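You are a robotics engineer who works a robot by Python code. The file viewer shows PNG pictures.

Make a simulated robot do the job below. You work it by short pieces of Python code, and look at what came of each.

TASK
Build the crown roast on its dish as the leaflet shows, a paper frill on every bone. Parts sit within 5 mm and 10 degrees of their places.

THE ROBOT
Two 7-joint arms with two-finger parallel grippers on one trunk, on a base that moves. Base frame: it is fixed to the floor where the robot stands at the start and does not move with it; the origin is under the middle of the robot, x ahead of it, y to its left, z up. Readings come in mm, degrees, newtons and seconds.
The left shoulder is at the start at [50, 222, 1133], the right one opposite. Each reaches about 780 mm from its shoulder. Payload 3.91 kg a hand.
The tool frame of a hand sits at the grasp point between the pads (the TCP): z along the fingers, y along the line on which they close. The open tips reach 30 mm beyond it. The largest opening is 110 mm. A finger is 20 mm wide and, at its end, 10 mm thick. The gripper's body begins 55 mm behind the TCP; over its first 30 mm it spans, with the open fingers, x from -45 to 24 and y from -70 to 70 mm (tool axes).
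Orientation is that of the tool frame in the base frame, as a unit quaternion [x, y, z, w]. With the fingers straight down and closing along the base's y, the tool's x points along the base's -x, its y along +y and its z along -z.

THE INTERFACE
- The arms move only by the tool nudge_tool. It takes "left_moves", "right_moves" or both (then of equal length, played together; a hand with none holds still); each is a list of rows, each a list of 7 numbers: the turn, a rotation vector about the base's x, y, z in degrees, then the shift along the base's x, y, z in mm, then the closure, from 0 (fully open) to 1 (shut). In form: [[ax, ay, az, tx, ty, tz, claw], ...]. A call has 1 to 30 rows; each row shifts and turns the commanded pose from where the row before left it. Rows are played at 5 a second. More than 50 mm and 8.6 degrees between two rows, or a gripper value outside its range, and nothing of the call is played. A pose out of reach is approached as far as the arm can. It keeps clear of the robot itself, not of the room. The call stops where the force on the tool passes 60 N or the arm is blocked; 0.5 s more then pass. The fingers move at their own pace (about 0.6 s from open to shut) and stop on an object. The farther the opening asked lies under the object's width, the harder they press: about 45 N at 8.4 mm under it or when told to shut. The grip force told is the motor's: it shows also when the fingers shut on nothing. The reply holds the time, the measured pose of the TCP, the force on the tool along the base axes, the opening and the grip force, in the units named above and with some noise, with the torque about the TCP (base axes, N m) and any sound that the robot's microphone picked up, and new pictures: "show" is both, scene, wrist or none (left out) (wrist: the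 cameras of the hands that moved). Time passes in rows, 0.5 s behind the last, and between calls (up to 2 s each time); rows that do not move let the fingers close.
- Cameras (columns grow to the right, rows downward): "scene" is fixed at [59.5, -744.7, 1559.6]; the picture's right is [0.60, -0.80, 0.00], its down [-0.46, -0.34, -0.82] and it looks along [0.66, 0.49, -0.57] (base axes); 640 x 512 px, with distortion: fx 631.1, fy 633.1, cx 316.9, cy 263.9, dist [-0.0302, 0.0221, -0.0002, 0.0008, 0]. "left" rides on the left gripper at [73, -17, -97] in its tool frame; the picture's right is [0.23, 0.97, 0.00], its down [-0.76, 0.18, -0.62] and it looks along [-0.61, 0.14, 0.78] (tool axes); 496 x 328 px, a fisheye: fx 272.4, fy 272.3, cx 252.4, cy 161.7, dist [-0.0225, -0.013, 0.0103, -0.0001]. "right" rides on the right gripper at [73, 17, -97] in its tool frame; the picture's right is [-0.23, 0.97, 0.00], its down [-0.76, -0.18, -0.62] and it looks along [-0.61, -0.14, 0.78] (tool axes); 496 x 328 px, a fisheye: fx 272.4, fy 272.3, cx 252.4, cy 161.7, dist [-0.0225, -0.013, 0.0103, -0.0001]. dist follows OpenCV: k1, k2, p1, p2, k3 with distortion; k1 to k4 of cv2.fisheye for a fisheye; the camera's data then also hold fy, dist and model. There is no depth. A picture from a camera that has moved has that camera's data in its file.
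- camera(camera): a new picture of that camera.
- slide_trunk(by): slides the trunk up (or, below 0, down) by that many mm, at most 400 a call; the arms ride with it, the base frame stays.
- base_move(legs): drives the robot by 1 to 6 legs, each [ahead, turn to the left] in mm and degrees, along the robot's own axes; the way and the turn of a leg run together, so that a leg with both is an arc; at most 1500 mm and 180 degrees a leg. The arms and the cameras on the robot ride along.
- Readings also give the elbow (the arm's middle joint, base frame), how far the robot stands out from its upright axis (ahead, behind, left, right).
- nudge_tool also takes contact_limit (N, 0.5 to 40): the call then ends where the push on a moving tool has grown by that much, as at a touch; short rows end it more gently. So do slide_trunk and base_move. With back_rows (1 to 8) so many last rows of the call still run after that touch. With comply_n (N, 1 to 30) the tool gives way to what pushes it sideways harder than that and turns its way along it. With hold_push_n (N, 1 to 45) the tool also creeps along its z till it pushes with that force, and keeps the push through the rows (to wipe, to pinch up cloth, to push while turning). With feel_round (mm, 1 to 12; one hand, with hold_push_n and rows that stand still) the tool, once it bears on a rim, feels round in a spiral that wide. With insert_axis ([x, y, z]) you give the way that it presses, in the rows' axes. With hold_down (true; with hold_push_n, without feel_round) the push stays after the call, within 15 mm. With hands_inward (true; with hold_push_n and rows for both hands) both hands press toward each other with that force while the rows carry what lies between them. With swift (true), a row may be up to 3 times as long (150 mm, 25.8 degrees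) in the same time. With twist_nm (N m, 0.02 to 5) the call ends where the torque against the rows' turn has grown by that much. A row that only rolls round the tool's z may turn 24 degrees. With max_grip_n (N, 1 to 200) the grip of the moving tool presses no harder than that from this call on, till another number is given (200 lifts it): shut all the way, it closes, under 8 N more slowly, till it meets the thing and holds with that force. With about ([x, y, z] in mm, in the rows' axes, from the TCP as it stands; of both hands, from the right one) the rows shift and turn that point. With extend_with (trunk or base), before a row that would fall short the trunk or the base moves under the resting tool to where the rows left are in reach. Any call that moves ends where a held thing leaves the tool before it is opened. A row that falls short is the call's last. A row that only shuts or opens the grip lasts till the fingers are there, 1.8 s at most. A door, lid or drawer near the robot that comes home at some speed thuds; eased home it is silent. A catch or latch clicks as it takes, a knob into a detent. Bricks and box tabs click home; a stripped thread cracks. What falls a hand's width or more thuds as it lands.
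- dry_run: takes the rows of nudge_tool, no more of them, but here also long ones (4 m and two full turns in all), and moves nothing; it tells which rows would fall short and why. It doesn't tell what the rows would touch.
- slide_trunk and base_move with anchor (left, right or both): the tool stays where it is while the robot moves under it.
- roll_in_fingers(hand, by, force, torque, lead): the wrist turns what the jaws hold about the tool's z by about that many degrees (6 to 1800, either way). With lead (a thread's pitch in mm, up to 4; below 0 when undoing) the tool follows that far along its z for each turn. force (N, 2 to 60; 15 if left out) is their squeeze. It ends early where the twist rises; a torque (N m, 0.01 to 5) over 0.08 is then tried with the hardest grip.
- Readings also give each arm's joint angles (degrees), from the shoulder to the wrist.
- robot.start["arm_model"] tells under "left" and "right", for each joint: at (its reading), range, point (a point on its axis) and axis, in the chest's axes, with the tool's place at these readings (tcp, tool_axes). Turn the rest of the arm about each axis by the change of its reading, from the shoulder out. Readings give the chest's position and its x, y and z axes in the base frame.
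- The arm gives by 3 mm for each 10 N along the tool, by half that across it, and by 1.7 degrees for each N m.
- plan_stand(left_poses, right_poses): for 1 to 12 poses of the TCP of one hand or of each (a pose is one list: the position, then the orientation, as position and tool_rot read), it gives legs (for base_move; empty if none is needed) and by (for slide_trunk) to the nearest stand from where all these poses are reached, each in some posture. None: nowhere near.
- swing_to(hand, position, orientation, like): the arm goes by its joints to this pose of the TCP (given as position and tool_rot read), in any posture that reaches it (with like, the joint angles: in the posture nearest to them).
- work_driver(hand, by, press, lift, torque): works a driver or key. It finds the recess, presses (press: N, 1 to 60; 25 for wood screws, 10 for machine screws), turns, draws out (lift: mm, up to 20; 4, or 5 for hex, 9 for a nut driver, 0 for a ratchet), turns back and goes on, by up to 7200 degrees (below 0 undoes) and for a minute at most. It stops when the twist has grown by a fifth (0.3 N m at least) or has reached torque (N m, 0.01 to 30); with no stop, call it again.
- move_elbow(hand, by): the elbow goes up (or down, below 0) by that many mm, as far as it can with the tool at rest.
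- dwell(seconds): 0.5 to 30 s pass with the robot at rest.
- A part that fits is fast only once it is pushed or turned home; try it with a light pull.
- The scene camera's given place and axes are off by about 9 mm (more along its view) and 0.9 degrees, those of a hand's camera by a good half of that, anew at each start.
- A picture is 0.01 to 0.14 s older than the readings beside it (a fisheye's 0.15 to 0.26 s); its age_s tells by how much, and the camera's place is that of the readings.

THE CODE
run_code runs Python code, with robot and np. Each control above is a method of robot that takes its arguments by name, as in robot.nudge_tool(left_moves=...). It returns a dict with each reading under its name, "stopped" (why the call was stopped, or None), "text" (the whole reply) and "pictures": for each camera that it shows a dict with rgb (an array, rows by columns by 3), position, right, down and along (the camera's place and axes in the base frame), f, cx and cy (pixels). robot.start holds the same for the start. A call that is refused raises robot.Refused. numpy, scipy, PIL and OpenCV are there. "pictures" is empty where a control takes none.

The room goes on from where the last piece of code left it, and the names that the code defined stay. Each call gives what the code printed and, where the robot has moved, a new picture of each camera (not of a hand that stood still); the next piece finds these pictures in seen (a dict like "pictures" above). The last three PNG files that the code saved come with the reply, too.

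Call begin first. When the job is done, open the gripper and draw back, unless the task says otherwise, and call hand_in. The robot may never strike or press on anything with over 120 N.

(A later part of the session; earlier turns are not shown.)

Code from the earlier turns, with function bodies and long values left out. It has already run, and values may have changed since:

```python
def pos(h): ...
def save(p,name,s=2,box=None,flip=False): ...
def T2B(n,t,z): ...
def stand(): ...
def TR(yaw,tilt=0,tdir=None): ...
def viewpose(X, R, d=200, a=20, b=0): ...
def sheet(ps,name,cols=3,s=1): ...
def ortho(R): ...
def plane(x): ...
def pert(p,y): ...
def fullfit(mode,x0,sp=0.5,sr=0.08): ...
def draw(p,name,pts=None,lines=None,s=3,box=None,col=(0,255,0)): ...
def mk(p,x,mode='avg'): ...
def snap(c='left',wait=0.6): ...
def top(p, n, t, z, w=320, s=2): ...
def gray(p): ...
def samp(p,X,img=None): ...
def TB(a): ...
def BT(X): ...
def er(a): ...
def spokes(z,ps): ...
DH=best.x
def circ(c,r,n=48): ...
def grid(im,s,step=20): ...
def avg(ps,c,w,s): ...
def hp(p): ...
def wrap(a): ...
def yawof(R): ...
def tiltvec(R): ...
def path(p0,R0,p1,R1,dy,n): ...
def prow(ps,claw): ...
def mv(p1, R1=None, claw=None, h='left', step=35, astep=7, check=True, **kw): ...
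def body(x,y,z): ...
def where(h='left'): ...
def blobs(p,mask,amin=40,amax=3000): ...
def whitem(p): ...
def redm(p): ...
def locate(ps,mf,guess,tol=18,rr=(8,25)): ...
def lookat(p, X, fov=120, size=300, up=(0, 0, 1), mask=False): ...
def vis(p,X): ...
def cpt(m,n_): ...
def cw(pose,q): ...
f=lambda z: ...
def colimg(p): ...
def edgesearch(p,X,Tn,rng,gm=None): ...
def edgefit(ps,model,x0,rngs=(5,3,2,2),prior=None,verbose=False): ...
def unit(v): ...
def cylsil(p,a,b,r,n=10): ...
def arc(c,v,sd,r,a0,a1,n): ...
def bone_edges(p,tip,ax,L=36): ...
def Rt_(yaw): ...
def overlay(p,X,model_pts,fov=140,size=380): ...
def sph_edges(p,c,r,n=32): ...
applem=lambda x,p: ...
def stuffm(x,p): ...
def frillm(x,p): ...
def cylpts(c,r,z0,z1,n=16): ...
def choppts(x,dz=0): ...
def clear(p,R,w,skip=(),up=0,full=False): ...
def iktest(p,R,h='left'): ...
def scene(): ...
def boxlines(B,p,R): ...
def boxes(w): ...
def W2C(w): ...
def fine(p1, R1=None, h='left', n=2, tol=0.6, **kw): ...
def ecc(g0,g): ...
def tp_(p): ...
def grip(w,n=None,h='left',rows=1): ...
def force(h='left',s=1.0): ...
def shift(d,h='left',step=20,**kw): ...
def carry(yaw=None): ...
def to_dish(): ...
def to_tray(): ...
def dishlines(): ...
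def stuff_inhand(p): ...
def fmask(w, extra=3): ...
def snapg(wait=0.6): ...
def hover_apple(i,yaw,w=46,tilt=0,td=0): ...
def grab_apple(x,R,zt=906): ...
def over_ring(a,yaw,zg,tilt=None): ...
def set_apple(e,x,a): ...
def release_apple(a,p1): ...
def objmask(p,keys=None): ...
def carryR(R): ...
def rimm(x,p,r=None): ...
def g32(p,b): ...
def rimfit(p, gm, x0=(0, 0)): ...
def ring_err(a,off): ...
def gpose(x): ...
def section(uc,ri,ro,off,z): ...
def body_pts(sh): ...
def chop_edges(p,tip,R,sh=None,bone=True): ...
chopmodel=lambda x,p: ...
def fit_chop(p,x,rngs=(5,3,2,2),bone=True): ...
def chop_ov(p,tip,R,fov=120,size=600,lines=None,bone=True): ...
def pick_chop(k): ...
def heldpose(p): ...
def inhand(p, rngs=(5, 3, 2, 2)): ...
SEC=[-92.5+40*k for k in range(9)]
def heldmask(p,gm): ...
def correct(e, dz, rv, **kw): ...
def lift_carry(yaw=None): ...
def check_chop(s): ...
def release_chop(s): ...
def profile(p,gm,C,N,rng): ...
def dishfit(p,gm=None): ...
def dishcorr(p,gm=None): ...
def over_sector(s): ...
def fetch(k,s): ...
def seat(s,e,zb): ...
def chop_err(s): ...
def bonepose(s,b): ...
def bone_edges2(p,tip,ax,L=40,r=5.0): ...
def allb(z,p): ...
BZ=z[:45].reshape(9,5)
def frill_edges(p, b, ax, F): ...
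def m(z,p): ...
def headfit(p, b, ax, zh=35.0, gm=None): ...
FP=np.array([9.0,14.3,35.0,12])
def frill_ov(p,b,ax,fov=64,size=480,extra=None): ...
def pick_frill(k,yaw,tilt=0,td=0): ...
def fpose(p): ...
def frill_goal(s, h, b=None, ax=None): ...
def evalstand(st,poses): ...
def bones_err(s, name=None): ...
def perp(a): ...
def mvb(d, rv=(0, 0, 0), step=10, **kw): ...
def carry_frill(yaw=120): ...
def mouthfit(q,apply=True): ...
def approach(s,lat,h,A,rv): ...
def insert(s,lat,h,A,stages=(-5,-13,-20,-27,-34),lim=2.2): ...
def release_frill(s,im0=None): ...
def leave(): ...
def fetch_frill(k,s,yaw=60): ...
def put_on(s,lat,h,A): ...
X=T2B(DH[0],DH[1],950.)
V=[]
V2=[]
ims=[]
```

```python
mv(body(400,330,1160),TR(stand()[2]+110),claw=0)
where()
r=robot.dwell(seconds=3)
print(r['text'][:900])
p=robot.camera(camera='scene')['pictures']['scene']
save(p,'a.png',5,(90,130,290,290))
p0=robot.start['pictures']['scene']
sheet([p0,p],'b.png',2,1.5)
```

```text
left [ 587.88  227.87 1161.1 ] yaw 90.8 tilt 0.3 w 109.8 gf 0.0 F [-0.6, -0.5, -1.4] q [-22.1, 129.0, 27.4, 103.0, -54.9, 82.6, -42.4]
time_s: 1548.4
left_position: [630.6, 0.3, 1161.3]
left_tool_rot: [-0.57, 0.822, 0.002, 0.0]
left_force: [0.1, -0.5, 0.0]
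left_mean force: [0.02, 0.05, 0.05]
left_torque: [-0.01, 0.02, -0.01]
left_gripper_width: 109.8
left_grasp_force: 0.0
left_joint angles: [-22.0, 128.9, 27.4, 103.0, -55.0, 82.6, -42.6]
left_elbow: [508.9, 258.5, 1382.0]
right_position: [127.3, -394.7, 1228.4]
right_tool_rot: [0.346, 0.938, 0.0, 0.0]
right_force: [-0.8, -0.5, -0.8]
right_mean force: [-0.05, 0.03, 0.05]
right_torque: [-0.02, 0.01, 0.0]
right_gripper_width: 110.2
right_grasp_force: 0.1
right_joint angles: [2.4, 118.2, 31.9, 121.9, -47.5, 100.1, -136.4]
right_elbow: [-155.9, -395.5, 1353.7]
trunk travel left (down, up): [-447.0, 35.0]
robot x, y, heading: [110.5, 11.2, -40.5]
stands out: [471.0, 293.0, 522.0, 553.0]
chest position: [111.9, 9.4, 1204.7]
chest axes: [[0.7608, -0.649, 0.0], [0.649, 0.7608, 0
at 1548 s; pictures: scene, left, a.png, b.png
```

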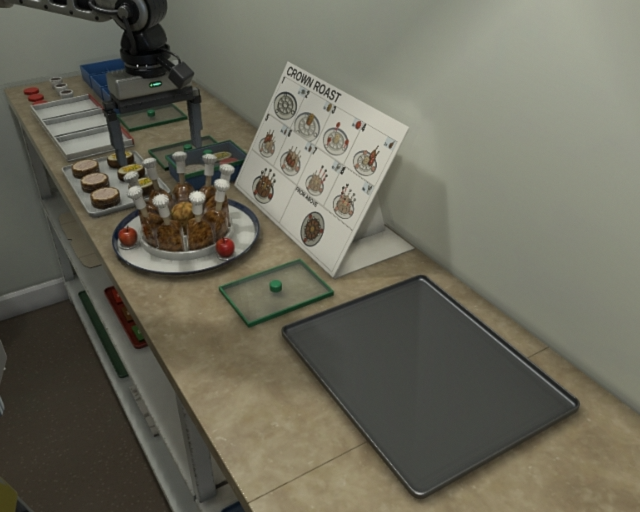

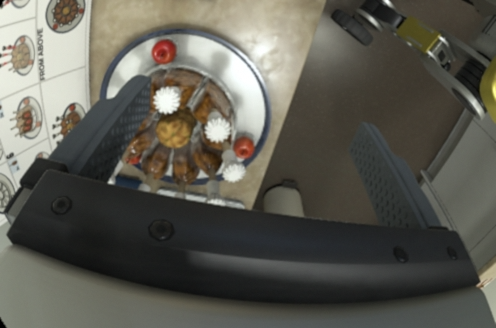

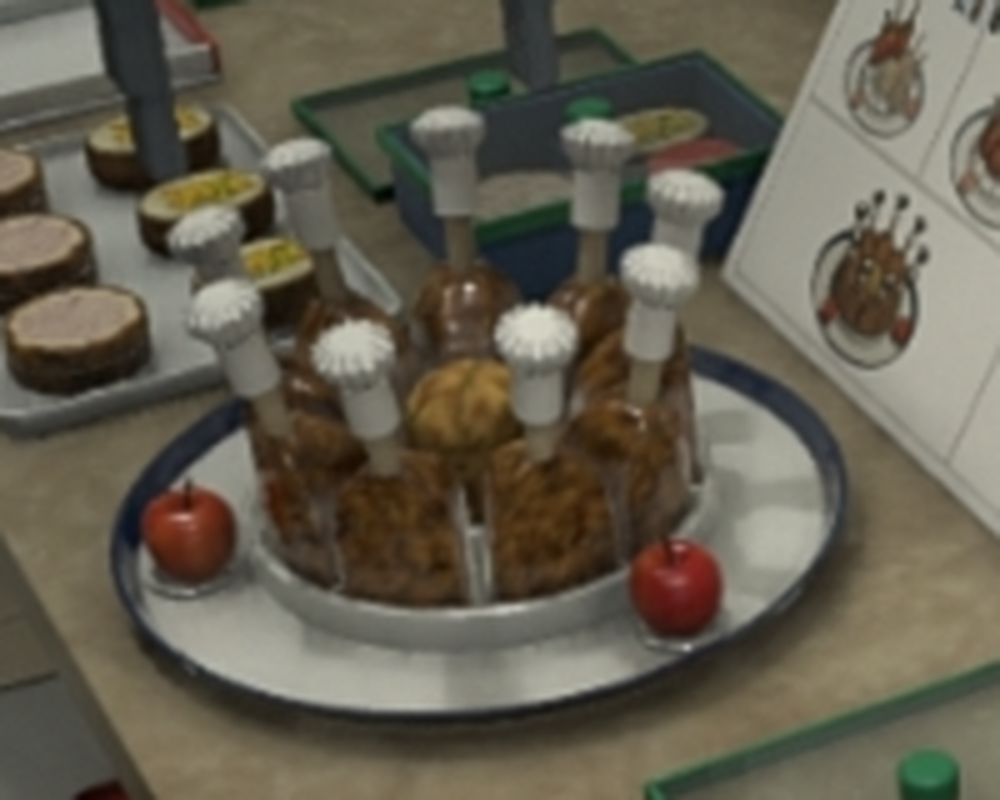

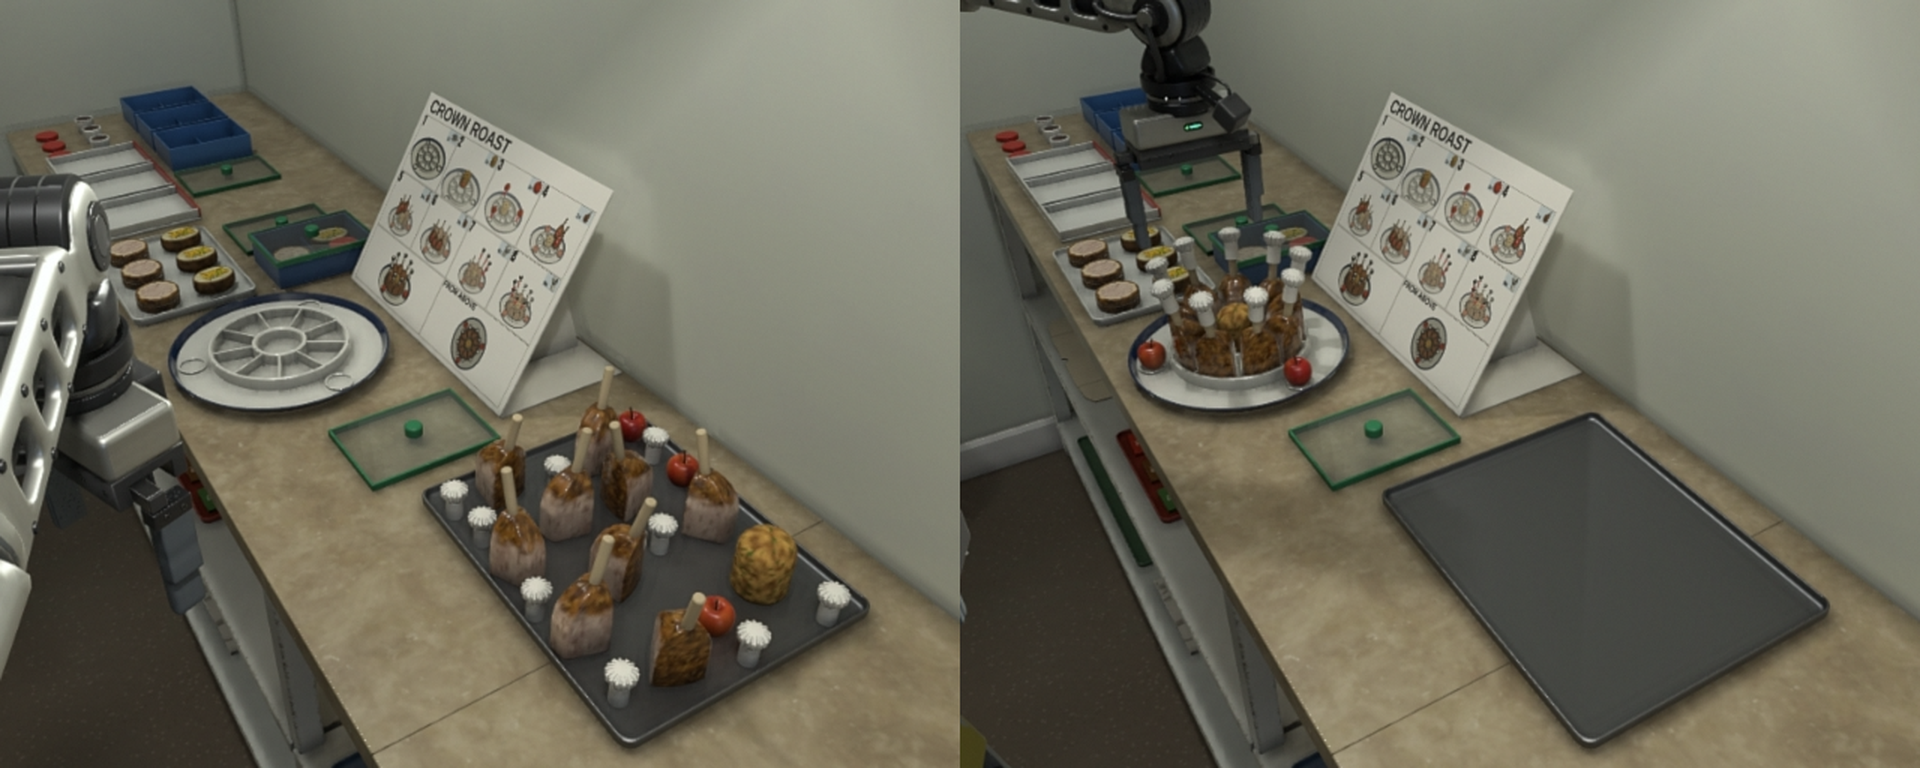

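```python
try:
    mv(body(300,260,1190),claw=0)
except RuntimeError as e: print(e)
where()
r=robot.base_move(legs=[[-100,0]])
print(r['stopped'], r['left_position'], r['left_gripper_width'], r['right_gripper_width'])
```

```text
left [ 469.48  195.23 1189.7 ] yaw 90.6 tilt 0.3 w 109.8 gf 0.0 F [0.2, 0.7, 0.7] q [-5.0, 127.6, 29.7, 124.8, -47.2, 85.1, -25.3]
None [432.3, 75.9, 1190.5] 109.8 110.2
at 1551 s; pictures: scene, right, left
```

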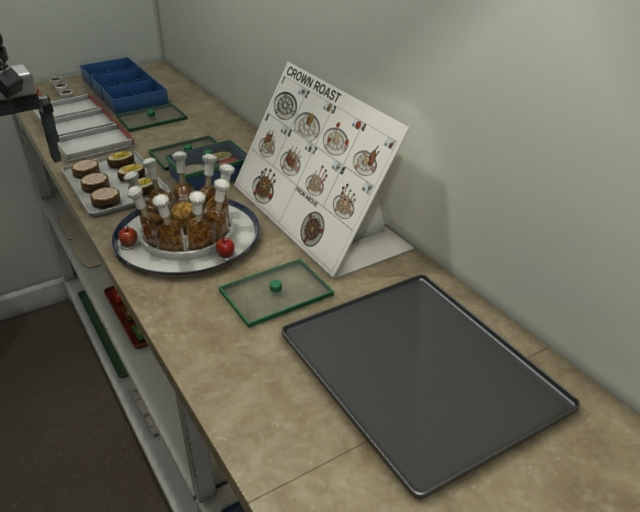

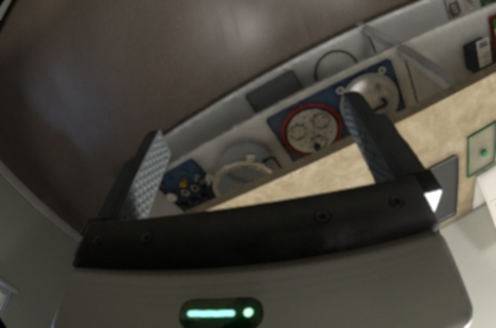

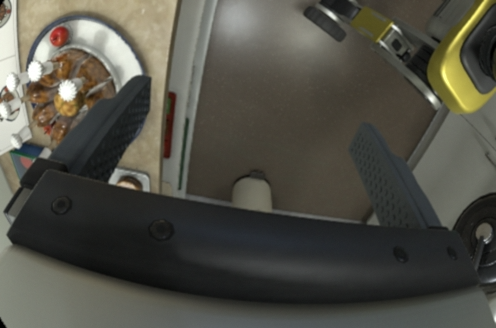

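Request:
hand_in()

```text
Handed in.
```

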